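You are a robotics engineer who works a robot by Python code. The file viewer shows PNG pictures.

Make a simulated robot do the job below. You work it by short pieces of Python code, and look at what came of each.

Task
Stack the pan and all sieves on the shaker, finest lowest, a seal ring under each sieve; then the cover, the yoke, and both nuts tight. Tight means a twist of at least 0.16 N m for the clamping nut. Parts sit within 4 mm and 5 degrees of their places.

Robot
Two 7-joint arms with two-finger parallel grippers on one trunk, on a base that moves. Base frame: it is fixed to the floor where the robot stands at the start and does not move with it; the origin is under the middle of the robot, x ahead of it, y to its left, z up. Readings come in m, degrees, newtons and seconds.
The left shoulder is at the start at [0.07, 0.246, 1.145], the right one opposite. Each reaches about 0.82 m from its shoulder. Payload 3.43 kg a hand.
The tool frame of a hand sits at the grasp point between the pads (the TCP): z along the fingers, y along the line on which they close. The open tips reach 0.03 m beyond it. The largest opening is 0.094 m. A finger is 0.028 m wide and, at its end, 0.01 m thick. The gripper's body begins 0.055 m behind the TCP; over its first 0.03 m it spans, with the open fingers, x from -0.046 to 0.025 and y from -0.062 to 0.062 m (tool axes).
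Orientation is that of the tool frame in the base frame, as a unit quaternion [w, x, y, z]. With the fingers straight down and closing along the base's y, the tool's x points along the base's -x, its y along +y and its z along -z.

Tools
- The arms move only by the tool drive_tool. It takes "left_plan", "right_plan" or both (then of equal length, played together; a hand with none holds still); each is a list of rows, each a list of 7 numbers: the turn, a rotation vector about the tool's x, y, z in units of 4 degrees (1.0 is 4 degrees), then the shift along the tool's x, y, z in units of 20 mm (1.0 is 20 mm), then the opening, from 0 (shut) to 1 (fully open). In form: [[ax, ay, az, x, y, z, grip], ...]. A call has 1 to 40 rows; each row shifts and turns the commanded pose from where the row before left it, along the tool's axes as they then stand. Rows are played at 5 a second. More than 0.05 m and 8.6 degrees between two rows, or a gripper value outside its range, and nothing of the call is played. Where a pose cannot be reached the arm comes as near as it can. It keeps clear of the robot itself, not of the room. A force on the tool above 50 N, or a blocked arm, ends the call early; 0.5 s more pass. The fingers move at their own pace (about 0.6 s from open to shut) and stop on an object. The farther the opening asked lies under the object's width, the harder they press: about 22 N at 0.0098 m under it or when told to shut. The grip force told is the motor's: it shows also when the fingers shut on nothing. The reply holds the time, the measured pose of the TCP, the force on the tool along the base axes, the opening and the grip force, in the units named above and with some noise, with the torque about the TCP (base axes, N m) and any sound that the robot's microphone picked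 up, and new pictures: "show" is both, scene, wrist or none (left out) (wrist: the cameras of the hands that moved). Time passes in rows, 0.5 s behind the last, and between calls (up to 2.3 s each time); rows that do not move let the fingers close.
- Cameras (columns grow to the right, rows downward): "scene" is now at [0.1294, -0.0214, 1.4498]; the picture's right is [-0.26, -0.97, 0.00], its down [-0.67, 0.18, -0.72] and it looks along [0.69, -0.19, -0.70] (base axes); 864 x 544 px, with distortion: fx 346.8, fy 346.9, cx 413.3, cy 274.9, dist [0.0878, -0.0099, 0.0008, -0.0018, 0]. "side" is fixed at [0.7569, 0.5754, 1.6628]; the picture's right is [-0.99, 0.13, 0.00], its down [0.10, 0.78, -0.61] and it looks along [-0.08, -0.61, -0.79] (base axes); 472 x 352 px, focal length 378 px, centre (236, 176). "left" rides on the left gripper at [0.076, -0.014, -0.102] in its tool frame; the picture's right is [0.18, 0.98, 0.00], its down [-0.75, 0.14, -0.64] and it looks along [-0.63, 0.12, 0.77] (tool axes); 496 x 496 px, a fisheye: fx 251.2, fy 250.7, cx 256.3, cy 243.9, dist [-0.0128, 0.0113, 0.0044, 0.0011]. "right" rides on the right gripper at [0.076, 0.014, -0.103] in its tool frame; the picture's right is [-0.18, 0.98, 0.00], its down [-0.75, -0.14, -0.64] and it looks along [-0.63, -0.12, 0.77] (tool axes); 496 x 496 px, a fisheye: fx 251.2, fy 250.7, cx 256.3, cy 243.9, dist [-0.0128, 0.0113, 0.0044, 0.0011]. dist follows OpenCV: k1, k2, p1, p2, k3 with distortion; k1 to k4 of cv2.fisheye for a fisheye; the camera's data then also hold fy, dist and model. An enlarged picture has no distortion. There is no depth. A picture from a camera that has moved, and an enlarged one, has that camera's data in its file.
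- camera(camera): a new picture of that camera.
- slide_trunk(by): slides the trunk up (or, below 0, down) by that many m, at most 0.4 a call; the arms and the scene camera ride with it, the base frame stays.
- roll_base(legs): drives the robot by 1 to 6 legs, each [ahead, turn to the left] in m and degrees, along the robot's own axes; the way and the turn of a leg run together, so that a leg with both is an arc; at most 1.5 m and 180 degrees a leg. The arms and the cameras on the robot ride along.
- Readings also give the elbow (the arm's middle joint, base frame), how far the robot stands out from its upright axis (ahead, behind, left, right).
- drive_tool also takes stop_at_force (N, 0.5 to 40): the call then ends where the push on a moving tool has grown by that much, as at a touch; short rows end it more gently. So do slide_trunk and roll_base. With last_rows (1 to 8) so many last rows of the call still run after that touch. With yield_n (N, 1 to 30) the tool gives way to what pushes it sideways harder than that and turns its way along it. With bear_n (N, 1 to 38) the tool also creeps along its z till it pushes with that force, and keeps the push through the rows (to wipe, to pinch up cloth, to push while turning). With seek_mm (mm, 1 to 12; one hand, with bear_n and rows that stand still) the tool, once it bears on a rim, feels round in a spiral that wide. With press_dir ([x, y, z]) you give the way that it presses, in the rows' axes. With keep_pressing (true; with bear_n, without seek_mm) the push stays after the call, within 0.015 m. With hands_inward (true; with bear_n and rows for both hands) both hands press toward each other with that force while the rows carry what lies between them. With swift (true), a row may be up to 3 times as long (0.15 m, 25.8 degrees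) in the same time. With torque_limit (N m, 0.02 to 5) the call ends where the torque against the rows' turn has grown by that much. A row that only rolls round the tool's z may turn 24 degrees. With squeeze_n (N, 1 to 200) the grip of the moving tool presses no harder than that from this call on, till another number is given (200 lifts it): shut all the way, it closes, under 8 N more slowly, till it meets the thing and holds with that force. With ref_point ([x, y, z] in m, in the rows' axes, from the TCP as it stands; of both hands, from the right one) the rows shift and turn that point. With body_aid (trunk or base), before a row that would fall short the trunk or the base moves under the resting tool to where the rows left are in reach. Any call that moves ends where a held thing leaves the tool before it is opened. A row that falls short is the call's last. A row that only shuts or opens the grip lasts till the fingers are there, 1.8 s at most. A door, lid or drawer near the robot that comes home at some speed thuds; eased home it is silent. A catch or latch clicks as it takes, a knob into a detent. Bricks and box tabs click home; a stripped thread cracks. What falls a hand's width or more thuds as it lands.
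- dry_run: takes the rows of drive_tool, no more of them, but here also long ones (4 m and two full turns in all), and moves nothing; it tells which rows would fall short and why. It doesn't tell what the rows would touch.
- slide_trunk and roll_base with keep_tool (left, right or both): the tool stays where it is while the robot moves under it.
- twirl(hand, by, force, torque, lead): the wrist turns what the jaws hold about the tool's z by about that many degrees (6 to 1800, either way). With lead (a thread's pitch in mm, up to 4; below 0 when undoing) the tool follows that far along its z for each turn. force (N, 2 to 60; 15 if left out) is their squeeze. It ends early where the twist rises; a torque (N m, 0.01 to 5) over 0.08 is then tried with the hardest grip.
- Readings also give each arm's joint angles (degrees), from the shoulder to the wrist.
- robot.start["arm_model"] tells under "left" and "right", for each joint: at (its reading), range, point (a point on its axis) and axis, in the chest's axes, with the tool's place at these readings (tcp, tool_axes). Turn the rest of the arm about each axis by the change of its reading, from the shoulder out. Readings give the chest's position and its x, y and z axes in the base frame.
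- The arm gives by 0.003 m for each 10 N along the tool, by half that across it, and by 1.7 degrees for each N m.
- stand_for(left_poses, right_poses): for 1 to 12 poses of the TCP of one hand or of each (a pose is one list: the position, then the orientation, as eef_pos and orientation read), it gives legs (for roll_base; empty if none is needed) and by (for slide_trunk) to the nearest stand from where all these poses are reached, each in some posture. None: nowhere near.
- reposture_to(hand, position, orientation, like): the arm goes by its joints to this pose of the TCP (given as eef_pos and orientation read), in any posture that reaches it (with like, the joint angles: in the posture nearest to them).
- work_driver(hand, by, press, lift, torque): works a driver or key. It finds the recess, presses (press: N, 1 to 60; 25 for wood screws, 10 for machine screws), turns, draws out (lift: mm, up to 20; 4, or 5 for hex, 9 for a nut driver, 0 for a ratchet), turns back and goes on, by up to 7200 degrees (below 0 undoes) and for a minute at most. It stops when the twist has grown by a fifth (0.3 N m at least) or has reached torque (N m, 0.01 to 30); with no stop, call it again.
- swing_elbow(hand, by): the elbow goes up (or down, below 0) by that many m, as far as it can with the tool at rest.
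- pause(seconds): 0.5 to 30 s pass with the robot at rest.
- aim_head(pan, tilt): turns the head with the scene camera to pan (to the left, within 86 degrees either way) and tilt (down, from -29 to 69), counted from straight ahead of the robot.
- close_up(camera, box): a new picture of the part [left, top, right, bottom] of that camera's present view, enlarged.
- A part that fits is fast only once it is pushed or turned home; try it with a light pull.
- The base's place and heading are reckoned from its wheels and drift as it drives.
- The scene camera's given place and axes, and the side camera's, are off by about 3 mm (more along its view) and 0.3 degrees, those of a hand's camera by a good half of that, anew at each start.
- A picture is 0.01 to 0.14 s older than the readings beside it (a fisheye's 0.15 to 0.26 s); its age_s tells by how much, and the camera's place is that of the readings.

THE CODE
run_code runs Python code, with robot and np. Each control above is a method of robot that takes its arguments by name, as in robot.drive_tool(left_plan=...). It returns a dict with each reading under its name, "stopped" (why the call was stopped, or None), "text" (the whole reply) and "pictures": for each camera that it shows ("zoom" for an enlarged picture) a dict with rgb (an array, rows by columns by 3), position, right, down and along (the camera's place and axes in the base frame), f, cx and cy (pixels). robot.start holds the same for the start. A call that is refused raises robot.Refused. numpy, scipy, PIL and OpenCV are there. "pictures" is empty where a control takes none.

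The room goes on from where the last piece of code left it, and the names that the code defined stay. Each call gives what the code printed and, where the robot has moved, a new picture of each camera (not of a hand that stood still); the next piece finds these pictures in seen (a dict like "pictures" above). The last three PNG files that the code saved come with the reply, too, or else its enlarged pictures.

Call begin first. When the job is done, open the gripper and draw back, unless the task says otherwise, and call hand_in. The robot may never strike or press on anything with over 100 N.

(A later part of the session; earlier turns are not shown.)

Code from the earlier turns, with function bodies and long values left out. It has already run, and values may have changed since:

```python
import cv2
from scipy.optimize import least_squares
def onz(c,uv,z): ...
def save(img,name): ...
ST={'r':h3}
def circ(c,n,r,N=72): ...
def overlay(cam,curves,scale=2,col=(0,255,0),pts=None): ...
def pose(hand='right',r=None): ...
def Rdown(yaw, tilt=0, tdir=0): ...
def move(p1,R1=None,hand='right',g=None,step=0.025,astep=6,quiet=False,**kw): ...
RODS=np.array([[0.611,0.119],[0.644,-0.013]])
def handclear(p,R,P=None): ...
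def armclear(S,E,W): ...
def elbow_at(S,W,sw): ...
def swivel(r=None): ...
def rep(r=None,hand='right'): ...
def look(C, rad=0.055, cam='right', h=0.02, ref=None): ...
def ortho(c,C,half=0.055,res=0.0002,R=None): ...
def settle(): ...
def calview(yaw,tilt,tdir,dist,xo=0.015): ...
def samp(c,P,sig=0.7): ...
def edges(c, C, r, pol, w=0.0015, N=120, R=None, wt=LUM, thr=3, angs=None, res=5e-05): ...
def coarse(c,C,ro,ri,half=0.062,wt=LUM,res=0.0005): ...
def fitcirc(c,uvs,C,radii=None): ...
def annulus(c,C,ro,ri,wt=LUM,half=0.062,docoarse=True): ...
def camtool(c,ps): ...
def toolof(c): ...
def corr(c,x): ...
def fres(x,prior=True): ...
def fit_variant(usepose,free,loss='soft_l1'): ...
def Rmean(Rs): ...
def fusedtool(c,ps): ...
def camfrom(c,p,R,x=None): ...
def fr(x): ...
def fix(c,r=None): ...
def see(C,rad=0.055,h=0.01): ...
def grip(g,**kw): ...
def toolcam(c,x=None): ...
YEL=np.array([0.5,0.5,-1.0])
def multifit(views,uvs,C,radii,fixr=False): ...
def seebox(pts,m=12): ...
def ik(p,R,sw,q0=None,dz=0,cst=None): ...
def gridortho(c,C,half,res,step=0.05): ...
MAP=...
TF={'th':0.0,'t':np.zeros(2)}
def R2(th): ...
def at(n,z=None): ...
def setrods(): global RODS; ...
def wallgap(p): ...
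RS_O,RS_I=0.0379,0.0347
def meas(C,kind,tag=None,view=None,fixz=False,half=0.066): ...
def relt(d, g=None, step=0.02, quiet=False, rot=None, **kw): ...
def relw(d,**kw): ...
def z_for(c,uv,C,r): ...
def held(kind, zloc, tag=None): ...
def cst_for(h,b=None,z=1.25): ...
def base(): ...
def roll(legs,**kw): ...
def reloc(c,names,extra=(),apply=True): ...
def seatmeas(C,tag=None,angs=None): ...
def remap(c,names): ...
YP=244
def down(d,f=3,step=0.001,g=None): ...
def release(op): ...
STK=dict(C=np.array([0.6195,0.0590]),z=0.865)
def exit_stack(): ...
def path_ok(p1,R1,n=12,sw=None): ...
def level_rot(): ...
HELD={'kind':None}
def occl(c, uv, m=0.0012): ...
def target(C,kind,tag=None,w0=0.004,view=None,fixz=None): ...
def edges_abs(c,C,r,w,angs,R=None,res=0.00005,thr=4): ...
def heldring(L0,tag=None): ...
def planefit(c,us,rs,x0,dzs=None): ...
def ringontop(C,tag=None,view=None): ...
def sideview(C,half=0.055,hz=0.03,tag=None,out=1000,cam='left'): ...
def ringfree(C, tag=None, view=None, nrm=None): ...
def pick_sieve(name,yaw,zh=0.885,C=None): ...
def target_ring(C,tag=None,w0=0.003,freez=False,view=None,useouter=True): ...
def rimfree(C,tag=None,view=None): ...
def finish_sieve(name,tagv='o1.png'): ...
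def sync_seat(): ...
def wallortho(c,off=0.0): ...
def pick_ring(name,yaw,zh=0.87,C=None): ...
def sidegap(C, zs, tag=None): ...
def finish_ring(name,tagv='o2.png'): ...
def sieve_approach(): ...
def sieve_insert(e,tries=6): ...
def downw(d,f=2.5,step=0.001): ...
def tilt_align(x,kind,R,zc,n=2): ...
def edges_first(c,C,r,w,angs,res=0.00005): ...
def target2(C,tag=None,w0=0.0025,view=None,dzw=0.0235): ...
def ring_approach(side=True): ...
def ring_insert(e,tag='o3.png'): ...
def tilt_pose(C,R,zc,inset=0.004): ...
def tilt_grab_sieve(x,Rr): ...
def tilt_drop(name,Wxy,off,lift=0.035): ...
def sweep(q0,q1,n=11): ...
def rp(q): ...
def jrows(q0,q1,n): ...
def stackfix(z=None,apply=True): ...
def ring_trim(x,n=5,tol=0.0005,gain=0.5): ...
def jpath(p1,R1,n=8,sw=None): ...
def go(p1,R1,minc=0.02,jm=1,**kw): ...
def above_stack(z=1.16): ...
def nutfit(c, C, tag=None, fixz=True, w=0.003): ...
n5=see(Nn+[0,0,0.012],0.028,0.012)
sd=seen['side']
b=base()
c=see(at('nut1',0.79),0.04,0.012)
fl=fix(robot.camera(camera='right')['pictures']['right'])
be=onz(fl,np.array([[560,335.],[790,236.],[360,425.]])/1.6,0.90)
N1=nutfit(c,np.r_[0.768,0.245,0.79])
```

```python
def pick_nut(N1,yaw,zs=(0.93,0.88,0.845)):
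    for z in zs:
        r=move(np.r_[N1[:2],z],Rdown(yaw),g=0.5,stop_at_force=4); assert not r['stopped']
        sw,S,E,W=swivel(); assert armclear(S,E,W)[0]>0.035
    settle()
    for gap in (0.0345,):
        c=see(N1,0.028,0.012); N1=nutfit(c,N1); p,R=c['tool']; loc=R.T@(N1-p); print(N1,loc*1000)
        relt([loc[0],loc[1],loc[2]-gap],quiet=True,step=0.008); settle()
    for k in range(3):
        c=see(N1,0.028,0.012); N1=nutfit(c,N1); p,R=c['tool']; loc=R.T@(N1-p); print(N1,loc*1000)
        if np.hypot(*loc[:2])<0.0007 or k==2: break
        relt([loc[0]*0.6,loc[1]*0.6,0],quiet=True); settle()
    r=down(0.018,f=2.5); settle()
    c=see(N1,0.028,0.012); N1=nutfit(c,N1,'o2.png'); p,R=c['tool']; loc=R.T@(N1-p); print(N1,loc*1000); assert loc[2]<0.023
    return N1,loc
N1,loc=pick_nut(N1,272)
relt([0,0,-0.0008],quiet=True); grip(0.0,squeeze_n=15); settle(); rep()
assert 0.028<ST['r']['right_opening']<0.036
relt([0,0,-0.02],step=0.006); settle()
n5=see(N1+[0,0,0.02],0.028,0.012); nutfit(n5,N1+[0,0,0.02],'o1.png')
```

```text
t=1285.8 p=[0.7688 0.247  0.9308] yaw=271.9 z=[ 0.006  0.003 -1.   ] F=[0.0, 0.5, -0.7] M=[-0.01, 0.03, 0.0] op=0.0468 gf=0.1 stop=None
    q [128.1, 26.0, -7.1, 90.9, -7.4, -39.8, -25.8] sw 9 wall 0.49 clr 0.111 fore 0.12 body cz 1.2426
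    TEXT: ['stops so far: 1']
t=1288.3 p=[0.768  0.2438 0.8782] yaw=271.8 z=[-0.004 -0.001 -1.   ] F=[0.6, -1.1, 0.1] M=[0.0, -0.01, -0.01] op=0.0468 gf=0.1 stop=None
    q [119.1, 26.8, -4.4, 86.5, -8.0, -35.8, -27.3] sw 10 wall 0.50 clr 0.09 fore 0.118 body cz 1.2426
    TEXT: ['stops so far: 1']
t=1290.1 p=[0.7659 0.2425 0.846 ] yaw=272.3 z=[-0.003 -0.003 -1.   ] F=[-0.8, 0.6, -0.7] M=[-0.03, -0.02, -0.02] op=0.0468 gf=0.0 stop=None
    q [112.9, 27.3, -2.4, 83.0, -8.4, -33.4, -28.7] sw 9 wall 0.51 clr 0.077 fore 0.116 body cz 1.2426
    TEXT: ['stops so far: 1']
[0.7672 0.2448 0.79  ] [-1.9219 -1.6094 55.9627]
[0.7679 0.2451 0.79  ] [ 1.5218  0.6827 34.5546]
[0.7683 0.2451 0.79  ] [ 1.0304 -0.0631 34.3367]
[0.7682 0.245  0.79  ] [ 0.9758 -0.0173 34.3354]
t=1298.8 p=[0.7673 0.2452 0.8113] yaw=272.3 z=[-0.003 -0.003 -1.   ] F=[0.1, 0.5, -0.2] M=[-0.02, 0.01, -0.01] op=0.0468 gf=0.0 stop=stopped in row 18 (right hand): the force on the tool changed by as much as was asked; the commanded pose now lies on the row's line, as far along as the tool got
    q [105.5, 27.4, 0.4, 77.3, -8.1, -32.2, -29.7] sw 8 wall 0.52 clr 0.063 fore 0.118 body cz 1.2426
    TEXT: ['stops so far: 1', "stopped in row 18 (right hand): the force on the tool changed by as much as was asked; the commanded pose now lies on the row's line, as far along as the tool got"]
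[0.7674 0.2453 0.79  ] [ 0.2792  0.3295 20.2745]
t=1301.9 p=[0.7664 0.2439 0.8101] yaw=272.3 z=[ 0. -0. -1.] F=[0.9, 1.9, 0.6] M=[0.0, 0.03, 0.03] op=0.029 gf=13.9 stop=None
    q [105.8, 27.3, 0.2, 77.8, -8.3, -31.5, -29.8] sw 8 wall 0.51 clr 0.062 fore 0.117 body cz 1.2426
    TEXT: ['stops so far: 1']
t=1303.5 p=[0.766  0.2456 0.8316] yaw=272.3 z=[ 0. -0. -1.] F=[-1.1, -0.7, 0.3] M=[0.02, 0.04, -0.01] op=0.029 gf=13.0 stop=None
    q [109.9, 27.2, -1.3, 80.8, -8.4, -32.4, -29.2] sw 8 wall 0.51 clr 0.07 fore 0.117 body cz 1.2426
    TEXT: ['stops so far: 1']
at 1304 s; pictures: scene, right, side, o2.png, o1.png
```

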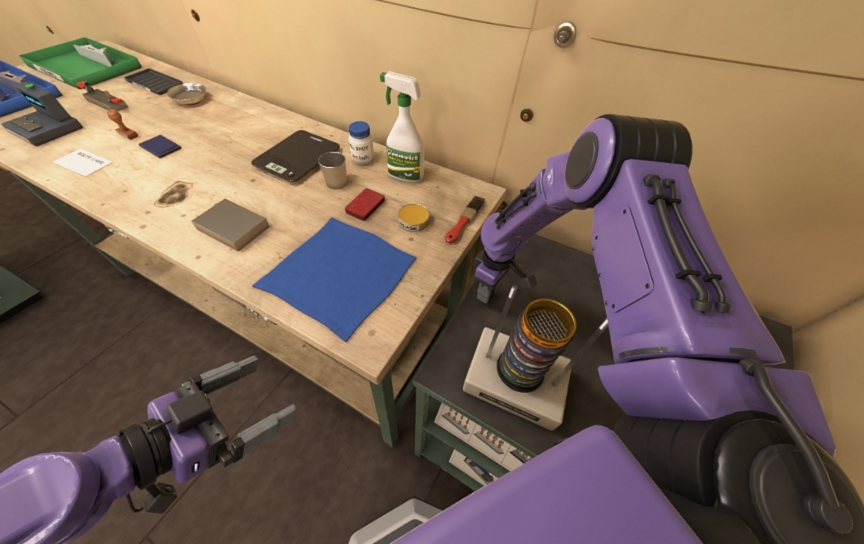

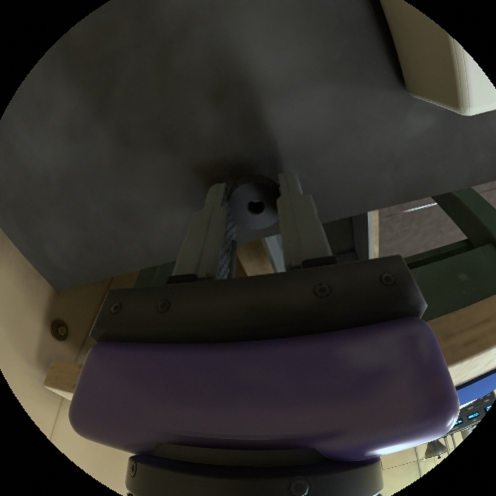

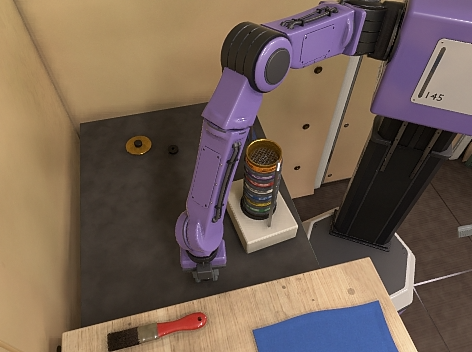

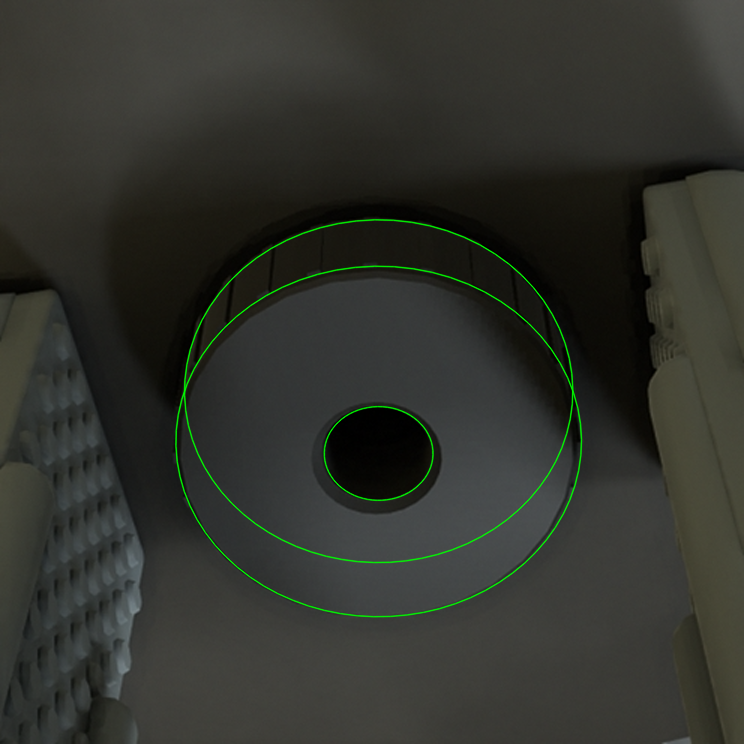

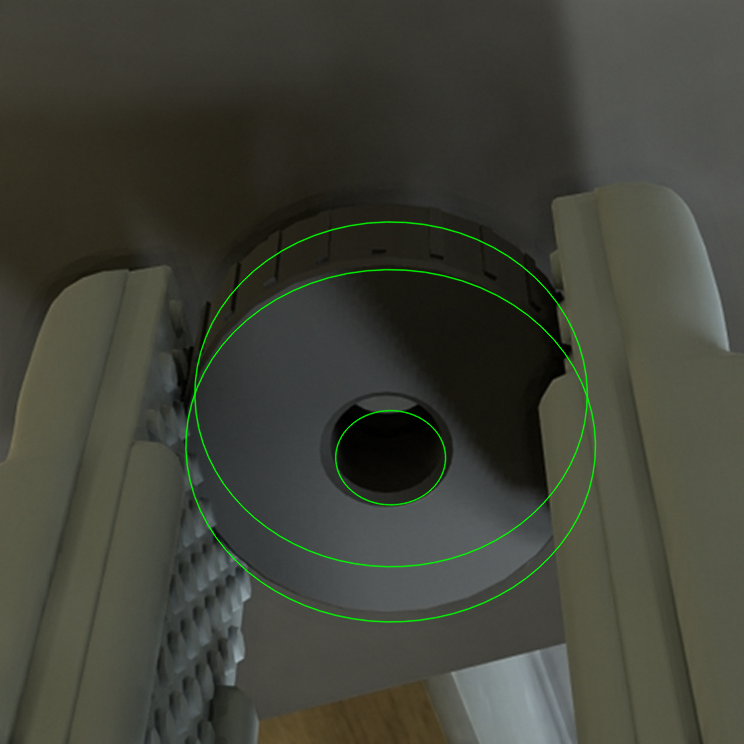

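```python
p,R=pose(); r=move(np.r_[p[:2],0.97],R,stop_at_force=5); assert not r['stopped']
go(np.r_[0.86,0.10,0.97],Rdown(235),quiet=True)
Wn=(0.84,-0.08)
go(np.r_[at(Wn),0.93],Rdown(200))
go(np.r_[at(Wn),0.822],Rdown(200),stop_at_force=3); settle()
down(0.018,f=2.5); release(0.05)
relt([0,0,-0.05],step=0.012,quiet=True); settle()
c=see(at(Wn,0.79),0.028,0.012); X=nutfit(c,at(Wn,0.79),'o1.png'); MAP['nut1']=tuple(R2(-TF['th'])@(X[:2]-TF['t'])); print(MAP['nut1'])
p,R=pose(); go(np.r_[p[:2],0.90],R,quiet=True)
CV=np.r_[0.965,-0.203,0.789]
go(np.r_[CV[:2],0.88],Rdown(190),g=0.5); settle()
def coverfit(C,tag=None,fixz=False,w0=0.008,view=None):
    c=view or see(C,0.052,0.0); x=np.array(C,float); k=HELD['kind']; HELD['kind']=None
    for w in (w0,0.0015,0.0007):
        uo,_=edges(c,x,RS_O,-1,w,N=240,wt=YEL); uo=uo[~occl(c,uo)]
        x,e=multifit([c],[[uo]],x,[RS_O],fixr=True)
    HELD['kind']=k; xf,ln,e2=planefit(c,[uo],[RS_O],x)
    p,R=c['tool']; loc=R.T@(x-p); print(f'  cover {x} e={e:.3f} n={len(uo)} tool={(loc*1000).round(2)}; free {(R.T@(xf-p)*1000).round(2)} lean {ln.round(2)} e={e2:.3f}')
    if tag: save(overlay(c,[circ(x,[0,0,1],RS_O),circ(x+[0,0,0.012],[0,0,1],0.011),circ(x,[0,0,1],0.011)],scale=1.5),tag)
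    return x,loc,ln,c
CV,loc,ln,c=coverfit(CV,'o2.png')
```

```text
t=1310.2 p=[0.7671 0.2451 0.9708] yaw=272.3 z=[-0.001  0.001 -1.   ] F=[0.0, 0.2, -0.6] M=[0.03, -0.03, -0.02] op=0.029 gf=13.4 stop=None
    q [134.8, 25.1, -8.9, 93.7, -6.0, -44.3, -24.9] sw 11 wall 0.48 clr 0.131 fore 0.118 body cz 1.2426
    TEXT: ['stops so far: 1']
  joint margin [ 25.  50. 118.  48. 158. 120. 149.] min|q6| 43.0
  path (0.117, 0.129, 0.349)
  joint margin [ 12.  60.  93.  40. 159. 123. 159.] min|q6| 31.0
  path (0.103, 0.138, 0.275)
t=1314.7 p=[ 0.8463 -0.0598  0.9299] yaw=199.9 z=[ 0.002  0.    -1.   ] F=[0.2, -0.8, 0.0] M=[0.0, -0.04, -0.02] op=0.029 gf=13.2 stop=None
    q [152.2, 43.4, -52.9, 103.8, 8.5, -30.3, -10.7] sw -0 wall 0.34 clr 0.146 fore 0.115 cam cz 1.2426
    TEXT: ['stops so far: 1']
  joint margin [ 20.  68.  96.  41. 156. 136. 159.] min|q6| 21.0
  path (0.115, 0.105, 0.297)
t=1319.5 p=[ 0.8466 -0.0611  0.8213] yaw=200.1 z=[-0.002 -0.    -1.   ] F=[0.0, -0.3, 0.1] M=[0.03, 0.03, -0.01] op=0.029 gf=13.2 stop=None
    q [131.8, 57.5, -36.4, 92.8, 3.5, -21.1, -11.1] sw 0 wall 0.34 clr 0.115 fore 0.116 cam cz 1.2426
    TEXT: ['stops so far: 1']
t=1323.6 p=[ 0.8459 -0.0589  0.8109] yaw=200.1 z=[-0.002 -0.    -1.   ] F=[-0.2, -0.6, 0.4] M=[0.0, 0.01, 0.0] op=0.029 gf=13.3 stop=stopped in row 15 (right hand): the force on the tool changed by as much as was asked; the commanded pose now lies on the row's line, as far along as the tool got
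    q [128.9, 58.6, -33.9, 91.3, 3.0, -20.6, -10.9] sw -1 wall 0.34 clr 0.112 fore 0.114 cam cz 1.2435
    TEXT: ['stops so far: 1', "stopped in row 15 (right hand): the force on the tool changed by as much as was asked; the commanded pose now lies on the row's line, as far along as the tool got"]
t=1324.7 p=[ 0.8448 -0.0612  0.8101] yaw=200.1 z=[-0.002 -0.    -1.   ] F=[-0.1, 0.2, 0.3] M=[-0.01, -0.01, -0.03] op=0.0502 gf=0.1 stop=None
    q [129.0, 58.7, -34.0, 91.4, 3.0, -20.5, -11.0] sw -1 wall 0.34 clr 0.112 fore 0.115 cam cz 1.2436
    TEXT: ['stops so far: 1']
(np.float64(0.8386435296837959), np.float64(-0.080324018952003))
  joint margin [ 21.  71.  97.  42. 159. 137. 162.] min|q6| 24.0
  path (0.116, 0.118, 0.293)
  joint margin [ 21.  74.  91.  47. 149. 111. 159.] min|q6| 27.0
  path (0.117, 0.13, 0.238)
t=1330.6 p=[ 0.9637 -0.2018  0.8814] yaw=190.0 z=[-0.006 -0.005 -1.   ] F=[-0.9, -0.5, 0.1] M=[-0.01, 0.0, -0.03] op=0.0471 gf=0.1 stop=None
    q [145.4, 72.5, -53.5, 59.0, 12.7, -53.1, -8.5] sw -1 wall 0.26 clr 0.157 upper 0.285 cam cz 1.2436
    TEXT: ['stops so far: 1']
  cover [ 0.9663 -0.2032  0.7871] e=0.047 n=222 tool=[-2.7  -1.27 95.15]; free [-2.74 -1.27 95.31] lean [-0.21  0.1 ] e=0.027
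at 1331 s; pictures: scene, right, side, o1.png, o2.png
```

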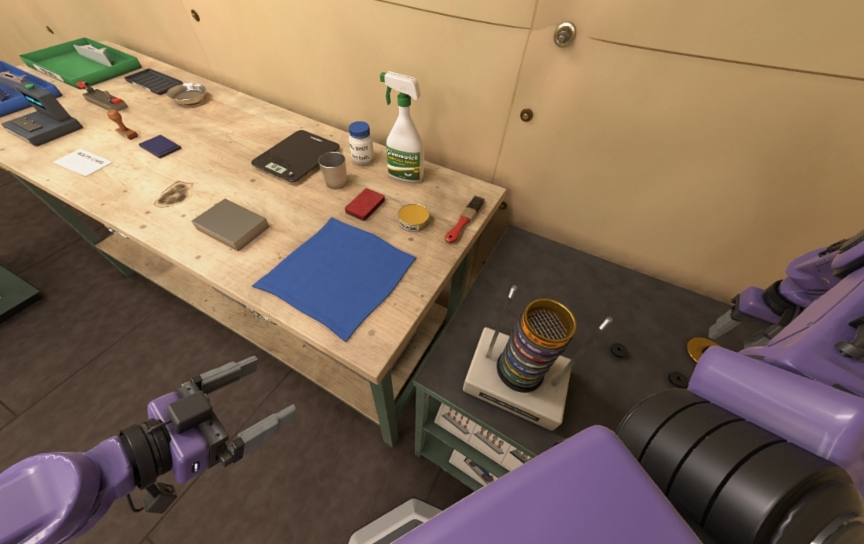

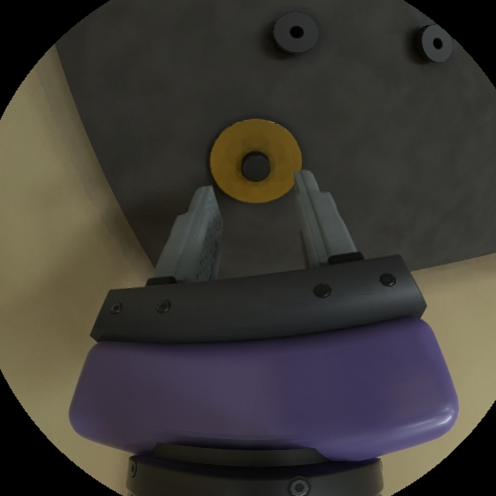

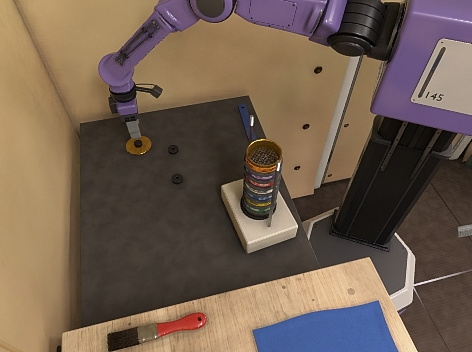

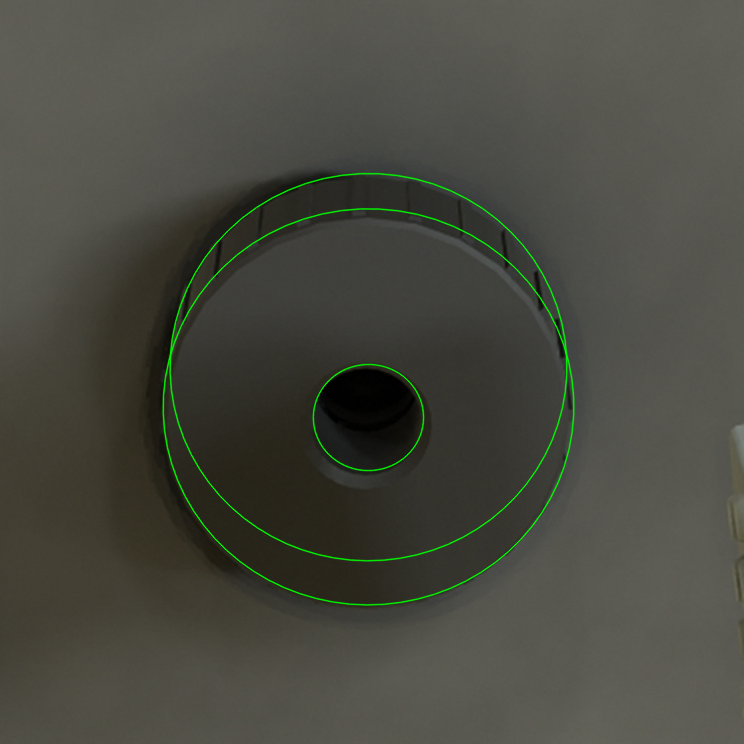

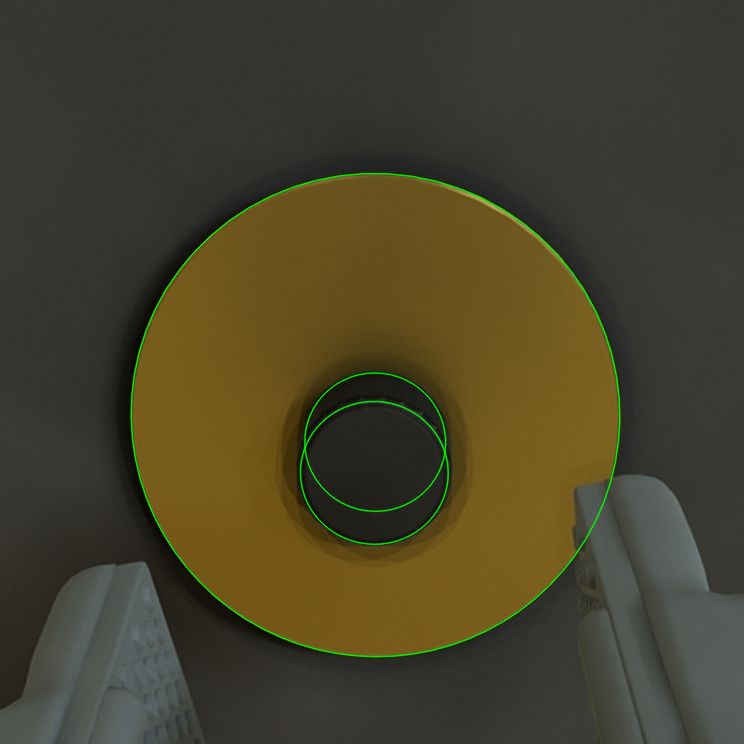

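```python
r=relt([loc[0],loc[1],loc[2]-0.050],g=0.42,stop_at_force=4,quiet=True); assert not r['stopped']; settle()
CV,loc,ln,c=coverfit(CV,w0=0.003)
r=relt([loc[0],loc[1],loc[2]-0.037],stop_at_force=4,quiet=True); assert not r['stopped']; settle()
for k in range(3):
    CV,loc,ln,c=coverfit(CV,w0=0.003)
    if np.hypot(*loc[:2])<0.0006 or k==2: break
    relt([loc[0]*0.6,loc[1]*0.6,0],quiet=True); settle()
down(0.010,f=2.5,step=0.0007); settle()
CV,loc,ln,c=coverfit(CV,'o2.png',w0=0.003)
relt([0,0,-0.0005],quiet=True); grip(0.0,squeeze_n=15); settle(); rep()
assert 0.017<ST['r']['right_opening']<0.025
relt([0,0,-0.025],step=0.006); settle()
x,HL,ln,c=coverfit(CV+[0,0,0.025],'o1.png',w0=0.004)
```

```text
cover [ 0.9668 -0.2036  0.7861] e=0.048 n=153 tool=[ 0.13 -0.36 50.51]; free [ 0.09 -0.38 50.67] lean [-0.18  0.02] e=0.029
  cover [ 0.9671 -0.2039  0.786 ] e=0.047 n=140 tool=[ 0.34 -0.27 37.09]; free [ 0.27 -0.3  37.3 ] lean [-0.22  0.04] e=0.026
t=1338.8 p=[ 0.9656 -0.2015  0.8177] yaw=190.0 z=[-0.002 -0.004 -1.   ] F=[-0.1, -1.1, 0.2] M=[0.0, 0.01, -0.02] op=0.0399 gf=0.1 stop=stopped in row 12 (right hand): the force on the tool changed by as much as was asked; the commanded pose now lies on the row's line, as far along as the tool got
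    q [138.5, 92.1, -21.3, 45.8, -22.4, -57.4, 6.2] sw 29 wall 0.22 clr 0.143 upper 0.286 cam cz 1.2436
    TEXT: ['stops so far: 1', "stopped in row 12 (right hand): the force on the tool changed by as much as was asked; the commanded pose now lies on the row's line, as far along as the tool got"]
  cover [ 0.9656 -0.2036  0.786 ] e=0.047 n=135 tool=[-0.05 -1.47 31.41]; free [-0.09 -1.49 31.53] lean [-0.13  0.06] e=0.028
t=1341.6 p=[ 0.9649 -0.2023  0.8175] yaw=190.0 z=[-0.002 -0.004 -1.   ] F=[-0.3, -0.9, 0.9] M=[0.05, -0.02, 0.03] op=0.023 gf=14.4 stop=None
    q [137.6, 91.5, -21.7, 46.3, -21.0, -56.7, 5.6] sw 28 wall 0.22 clr 0.145 upper 0.286 cam cz 1.2436
    TEXT: ['stops so far: 1']
t=1343.5 p=[ 0.9653 -0.2023  0.8419] yaw=190.0 z=[-0.002 -0.004 -1.   ] F=[0.2, 0.3, -1.0] M=[-0.01, 0.02, 0.0] op=0.023 gf=14.4 stop=None
    q [135.5, 81.4, -36.1, 51.3, 1.0, -53.2, -3.4] sw 8 wall 0.25 clr 0.146 upper 0.286 cam cz 1.2436
    TEXT: ['stops so far: 1']
  cover [ 0.9666 -0.2025  0.811 ] e=0.048 n=148 tool=[-0.64  0.   31.39]; free [-0.65  0.02 31.42] lean [-0.04  0.33] e=0.029
at 1344 s; pictures: scene, right, side, o2.png, o1.png
```

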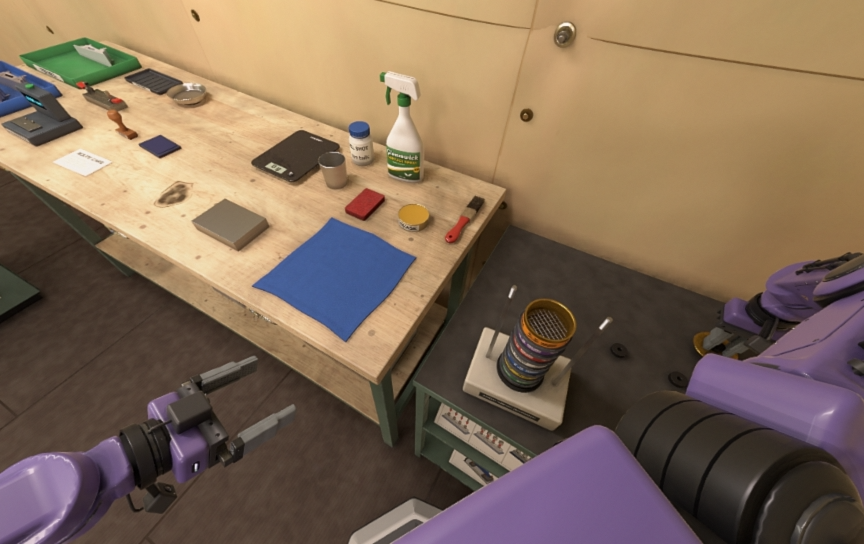

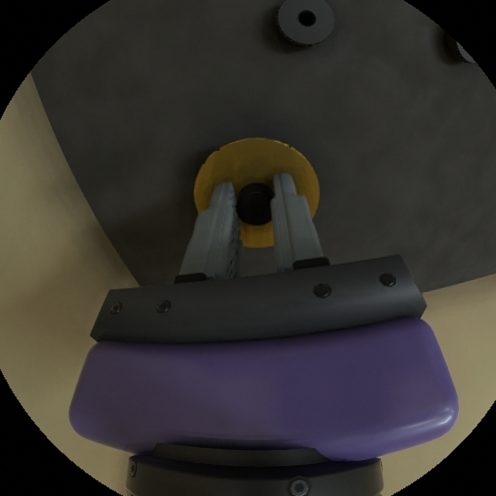

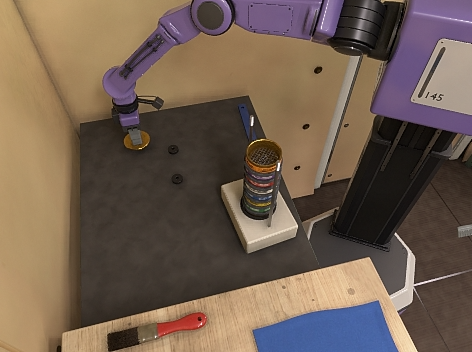

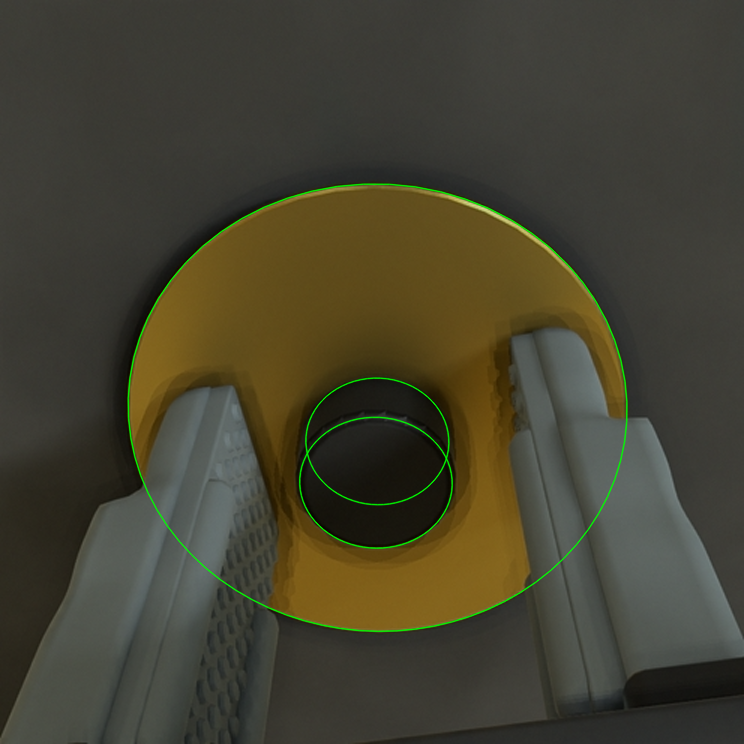

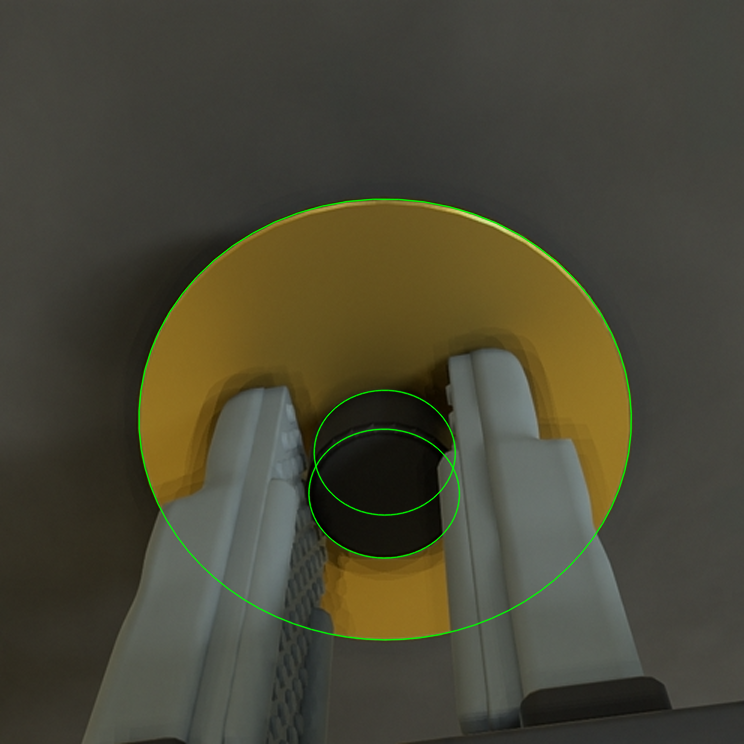

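```python
HELD.update(kind='cover',loc=HL)
p,R=pose(); go(np.r_[p[:2],0.92],R,quiet=True)
go(np.r_[0.88,-0.04,1.04],Rdown(205))
roll([[0,-33]],keep_tool='right')
TF['th']=1.1; STK['C']=np.array([0.626,0.0695]); sync_seat()
go(np.r_[0.78,0.05,1.16],Rdown(235)); settle()
fl,C=stackfix(); assert np.linalg.norm(C[:2]-at('seat'))<0.012
STK['C']=np.array(C[:2]); sync_seat()
above_stack(1.16); Z=STK['z']
x,loc,c=target(np.r_[at('seat'),Z],'sieve','o1.png',w0=0.005,fixz=True)
p,R=pose(); _,HL,ln,_=coverfit(p+R@HL,w0=0.002); HELD['loc']=HL
sideview(p+R@HL,hz=0.03,tag='o2.png');
```

```text
joint margin [  5.  68.  82.  52. 160. 109. 168.] min|q6| 52.0
  path (0.286, 0.138, 0.221)
  joint margin [ 14.  53.  85.  44. 144. 111. 158.] min|q6| 49.0
  path (0.14, 0.155, 0.248)
t=1348.5 p=[ 0.8785 -0.0421  1.0401] yaw=205.1 z=[ 0.005  0.005 -1.   ] F=[0.3, -0.6, -0.6] M=[-0.01, -0.01, 0.0] op=0.023 gf=14.6 stop=None
    q [157.5, 30.8, -56.9, 99.9, 18.7, -49.8, -11.7] sw -4 wall 0.37 clr 0.206 upper 0.14 cam cz 1.2436
    TEXT: ['stops so far: 1']
t=1354.2 p=[ 0.8793 -0.0698  1.0388] yaw=202.6 z=[-0.002 -0.    -1.   ] F=[0.7, 0.3, -1.0] M=[0.02, -0.04, -0.01] op=0.023 gf=14.4 stop=None
    q [128.8, 8.8, -12.9, 74.0, 23.1, -64.0, 7.6] sw -5 wall 0.29 clr 0.205 fore 0.153 cam cz 1.2436
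    TEXT: ['stops so far: 1']
    base [0.1788, -0.0401, 30.7] [0.638, 0.272, 0.59, 0.438]
  joint margin [ 22.  18. 134.  60. 137.  89. 167.] min|q6| 64.0
  path (0.105, 0.193, 0.266)
t=1356.7 p=[0.7786 0.0532 1.1599] yaw=235.0 z=[ 0.004 -0.003 -1.   ] F=[0.3, 1.1, 0.0] M=[0.0, -0.01, 0.01] op=0.023 gf=14.2 stop=None
    q [147.8, -1.3, 1.6, 84.4, 20.8, -74.6, -1.1] sw -0 wall 0.33 clr 0.235 fore 0.106 fing cz 1.2436
    TEXT: ['stops so far: 1']
stack [0.629  0.0675 1.047 ] pred [0.626  0.0695]
  joint margin [  3.  19. 131.  32. 144.  91. 170.] min|q6| 64.0
  path (0.04, 0.224, 0.281)
t=1359.6 p=[0.6307 0.0666 1.1598] yaw=244.8 z=[-0.002  0.003 -1.   ] F=[0.3, 0.8, 0.4] M=[-0.01, 0.06, 0.01] op=0.023 gf=14.4 stop=None
    q [168.0, -6.5, 13.6, 111.7, 21.9, -64.5, -4.1] sw -4 wall 0.33 clr 0.232 fore 0.046 fing cz 1.2432
    TEXT: ['stops so far: 1']
  target sieve: C=[0.6268 0.0682 1.0471] e=0.083 n=113 in=95 tool=[  0.2    4.12 113.06]
  cover [0.6311 0.0668 1.1289] e=0.050 n=147 tool=[-0.63  0.03 31.23]; free [-0.62  0.02 31.24] lean [ 0.32 -0.23] e=0.034
at 1360 s; pictures: scene, right, left, side, o1.png, o2.png
```

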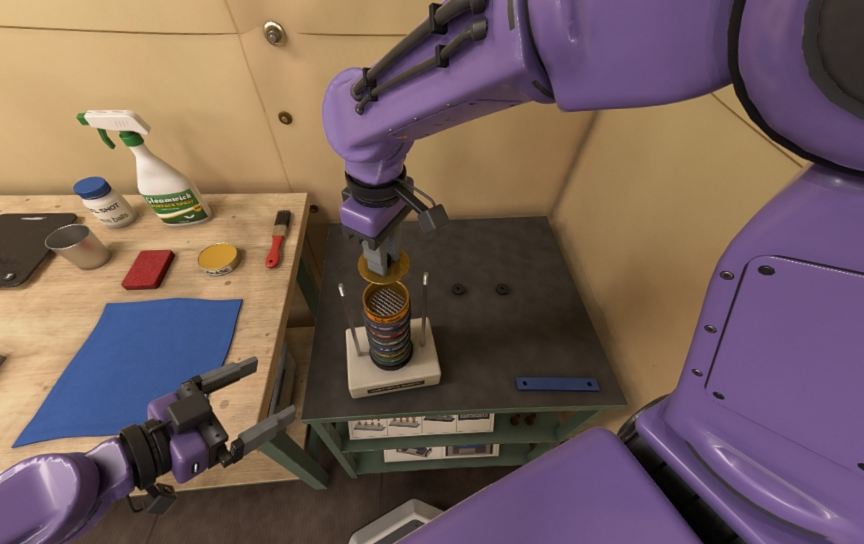

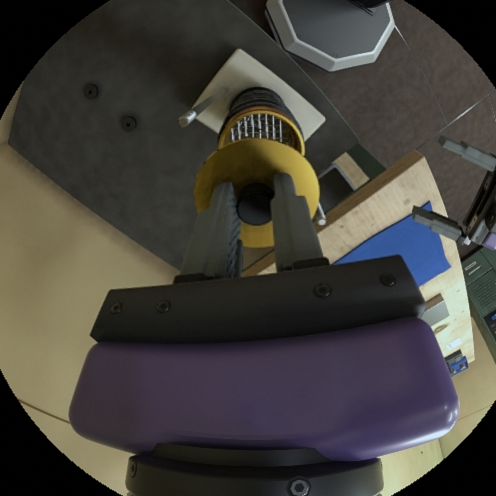

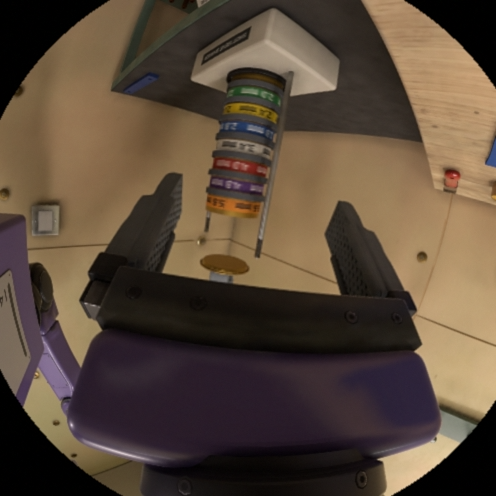

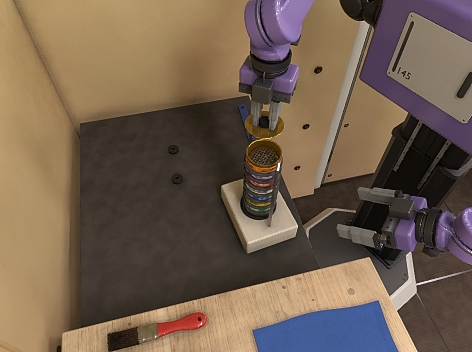

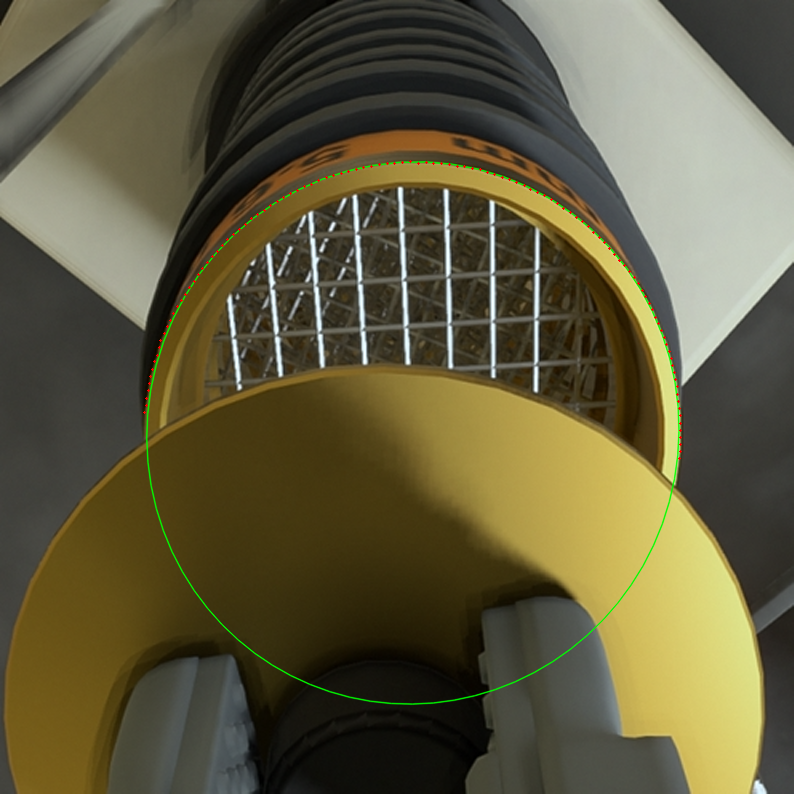

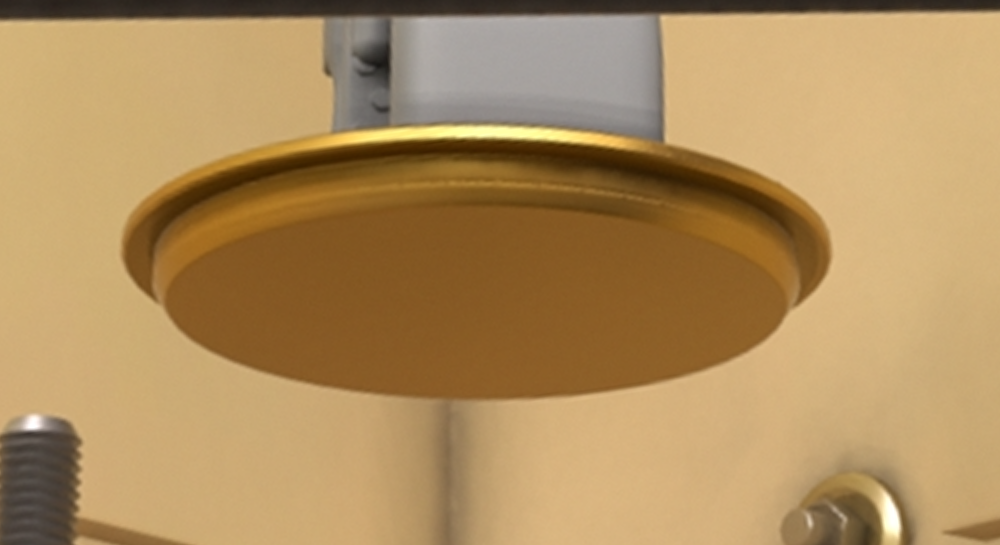

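```python
def target3(C,tag=None,w0=0.0025,dzw=0.0235):
    c=see(C,0.054,0.025); x=np.array(C,float); p,R=c['tool']; a0=np.degrees(np.arctan2(*(c['position']-x)[[1,0]]))
    for it,w in enumerate((w0,0.0015,0.0008)):
        uo,_=edges(c,x,RS_O,-1,w,angs=np.linspace(a0-100,a0+100,200),wt=YEL); uo=uo[~occl(c,uo)]
        uw=edges_first(c,x-[0,0,dzw],0.0381,0.0018 if it<2 else 0.0012,np.linspace(a0-40,a0+40,80)); uw=uw[~occl(c,uw,m=0.0006)]
        def parts(y):
            out=[]
            for uv,r,dz in ((uo,RS_O,0),(uw,0.0381,-dzw)):
                if len(uv): P=onz(c,uv,C[2]+dz); out.append((np.hypot(P[:,0]-y[0],P[:,1]-y[1])-r)*1000)
                else: out.append(np.zeros(0))
            return out
        s=least_squares(lambda y:np.concatenate(parts(y)),x[:2],loss='cauchy',f_scale=0.3,x_scale=0.001); x=np.r_[s.x,C[2]]
    loc=R.T@(x-p)
    print(f'  target3: C={x} tool={(loc*1000).round(2)}',[(len(a),round(float(np.median(a)),2),round(float(np.median(np.abs(a))),2)) if len(a) else None for a in parts(x)])
    if tag:
        im=overlay(c,[circ(x,[0,0,1],RS_O)],scale=1.6)
        for uv in (uo,uw):
            for q in uv: cv2.circle(im,(int((q[0]+.5)*1.6),int((q[1]+.5)*1.6)),1,(255,0,0),-1)
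        save(im,tag)
    return x,loc,c
x=np.r_[x[:2],Z]
r=move(np.r_[x[:2],Z+HL[2]+0.007+0.035],Rdown(YP+TF['th']),stop_at_force=5); assert not r['stopped']; settle()
for gap in (0.020,0.011,0.007):
    x,loc,c=target3(x); e=loc-HL; assert np.hypot(*e[:2])<0.005
    relt([e[0]*0.8,e[1]*0.8,e[2]-0.007-gap],quiet=True,step=0.005); settle()
for k in range(5):
    x,loc,c=target3(x,'o1.png',w0=0.002); e=loc-HL; print('err',e*1000); assert np.hypot(*e[:2])<0.003
    if np.hypot(*e[:2])<0.0005 or k==4: break
    relt([e[0]*0.5,e[1]*0.5,0],quiet=True); settle()
sideview(np.r_[x[:2],Z+0.005],hz=0.035,tag='o2.png');
```

```text
t=1362.3 p=[0.6269 0.0687 1.1217] yaw=245.3 z=[-0.003  0.005 -1.   ] F=[-0.4, -0.6, -0.4] M=[0.01, 0.01, 0.0] op=0.023 gf=14.0 stop=None
    q [164.1, -7.6, 14.0, 114.1, 19.9, -56.9, -6.7] sw -3 wall 0.34 clr 0.198 fore 0.033 fing cz 1.2432
    TEXT: ['stops so far: 1']
  target3: C=[0.6269 0.0686 1.047 ] tool=[-0.66  0.23 74.77] [(136, 0.0, 0.07), (80, 0.01, 0.17)]
  target3: C=[0.6265 0.0687 1.047 ] tool=[-1.14 -0.26 59.97] [(118, 0.01, 0.07), (80, -0.04, 0.18)]
  target3: C=[0.6261 0.0681 1.047 ] tool=[ 0.04  0.47 46.92] [(108, 0.02, 0.03), (80, -0.02, 0.18)]
  target3: C=[0.6262 0.0684 1.047 ] tool=[-1.34  0.17 46.59] [(84, 0.01, 0.03), (80, -0.04, 0.18)]
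err [-0.7128  0.1366 15.3592]
  target3: C=[0.6266 0.0678 1.047 ] tool=[-0.4  -0.43 46.61] [(103, 0.02, 0.06), (80, -0.02, 0.18)]
err [ 0.2289 -0.4669 15.3847]
  target3: C=[0.6251 0.0664 1.047 ] tool=[ 1.95  0.6  45.35] [(77, -0.09, 0.31), (80, 0.22, 0.23)]
err [ 2.5832  0.5656 14.1224]
  target3: C=[0.6234 0.0646 1.047 ] tool=[ 2.87  0.8  45.2 ] [(74, 0.01, 0.24), (80, -0.06, 0.16)]
err [ 3.4963  0.7667 13.9735]
Traceback (most recent call last):
  File "code141", line 27, in <module>
    x,loc,c=target3(x,'o1.png',w0=0.002); e=loc-HL; print('err',e*1000); assert np.hypot(*e[:2])<0.003
                                                                                ^^^^^^^^^^^^^^^^^^^^^^
AssertionError
at 1372 s; pictures: scene, right, side, o1.png
```

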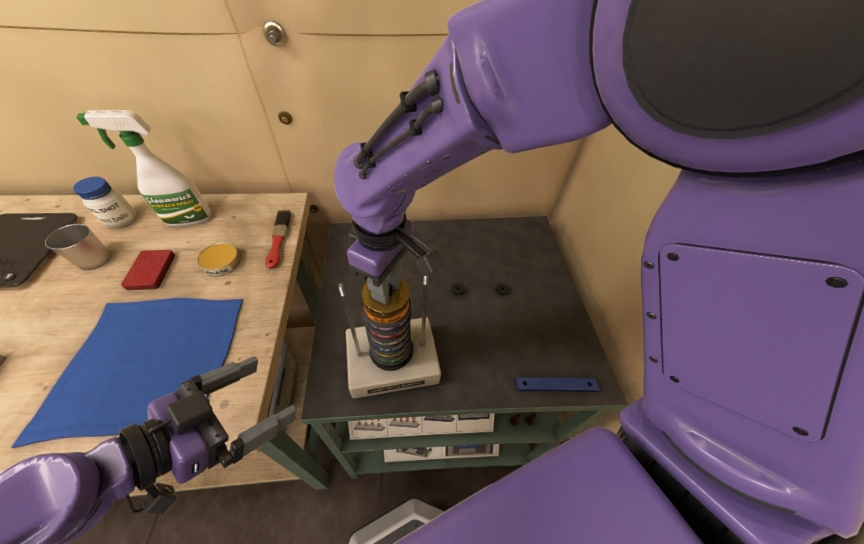

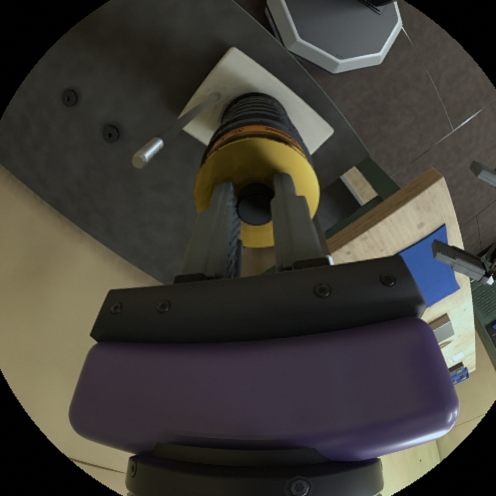

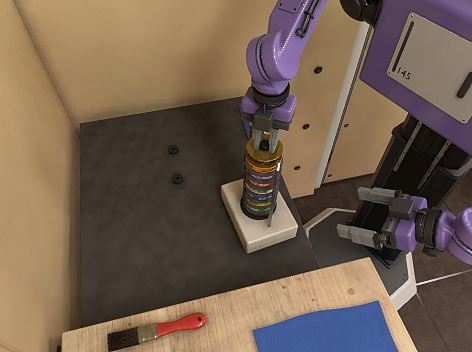

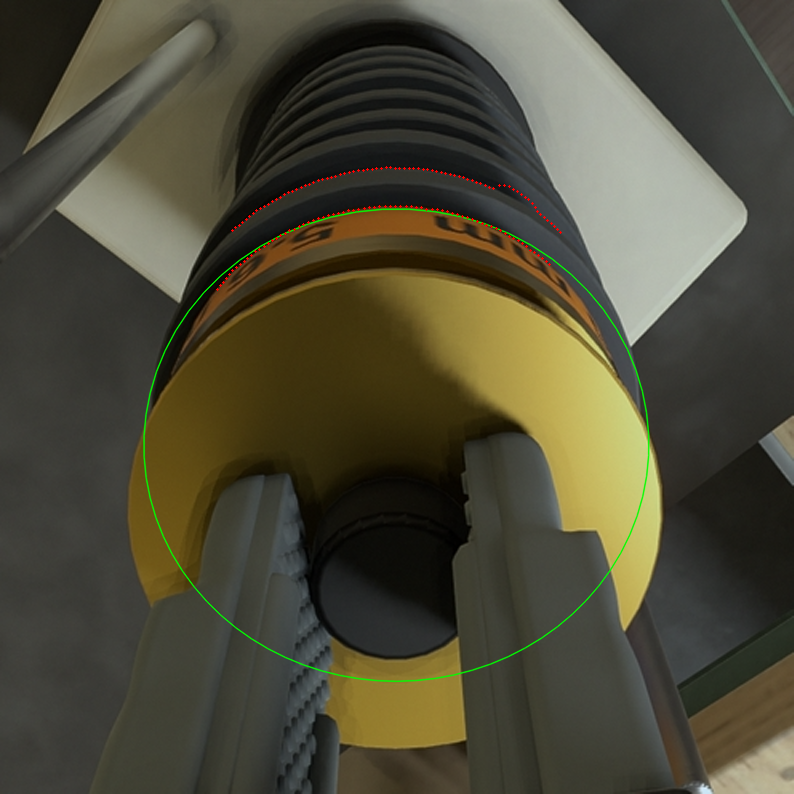

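```python
def target4(C,tag=None,dzw=0.0235):
    c=see(C,0.054,0.025); x=np.array(C,float); p,R=c['tool']; a0=np.degrees(np.arctan2(*(c['position']-x)[[1,0]]))
    for w in (0.003,0.001):
        uw,_=edges(c,x-[0,0,dzw],0.0381,-1,w,angs=np.linspace(a0-45,a0+45,90),wt=YEL); uw=uw[~occl(c,uw,m=0.0006)]
        P=onz(c,uw,C[2]-dzw)
        s=least_squares(lambda y:(np.hypot(P[:,0]-y[0],P[:,1]-y[1])-0.0381)*1000,x[:2],loss='cauchy',f_scale=0.2,x_scale=0.001); x=np.r_[s.x,C[2]]
    loc=R.T@(x-p); print(f'  target4: C={x} tool={(loc*1000).round(2)}',len(uw),np.median(np.abs(s.fun)).round(2))
    if tag:
        im=overlay(c,[circ(x,[0,0,1],RS_O)],scale=1.6)
        for q in uw: cv2.circle(im,(int((q[0]+.5)*1.6),int((q[1]+.5)*1.6)),1,(255,0,0),-1)
        save(im,tag)
    return x,loc,c
X0=np.r_[0.6264,0.0683,Z]
for k in range(5):
    x,loc,c=target4(X0,'o1.png'); e=loc-HL; print('err',e*1000); assert np.hypot(*e[:2])<0.004 and np.linalg.norm(x-X0)<0.0025
    if np.hypot(*e[:2])<0.0005 or k==4: break
    relt([e[0]*0.55,e[1]*0.55,0],quiet=True); settle()
sideview(np.r_[x[:2],Z+0.005],hz=0.035,tag='o2.png');
```

```text
target4: C=[0.6266 0.0687 1.047 ] tool=[-2.2  -0.34 45.21] 88 0.06
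err [-1.5732 -0.3706 13.976 ]
  target4: C=[0.627  0.0677 1.047 ] tool=[-0.98 -0.19 46.11] 89 0.06
err [-0.3502 -0.2298 14.884 ]
at 1373 s; pictures: scene, side, o1.png, o2.png
```

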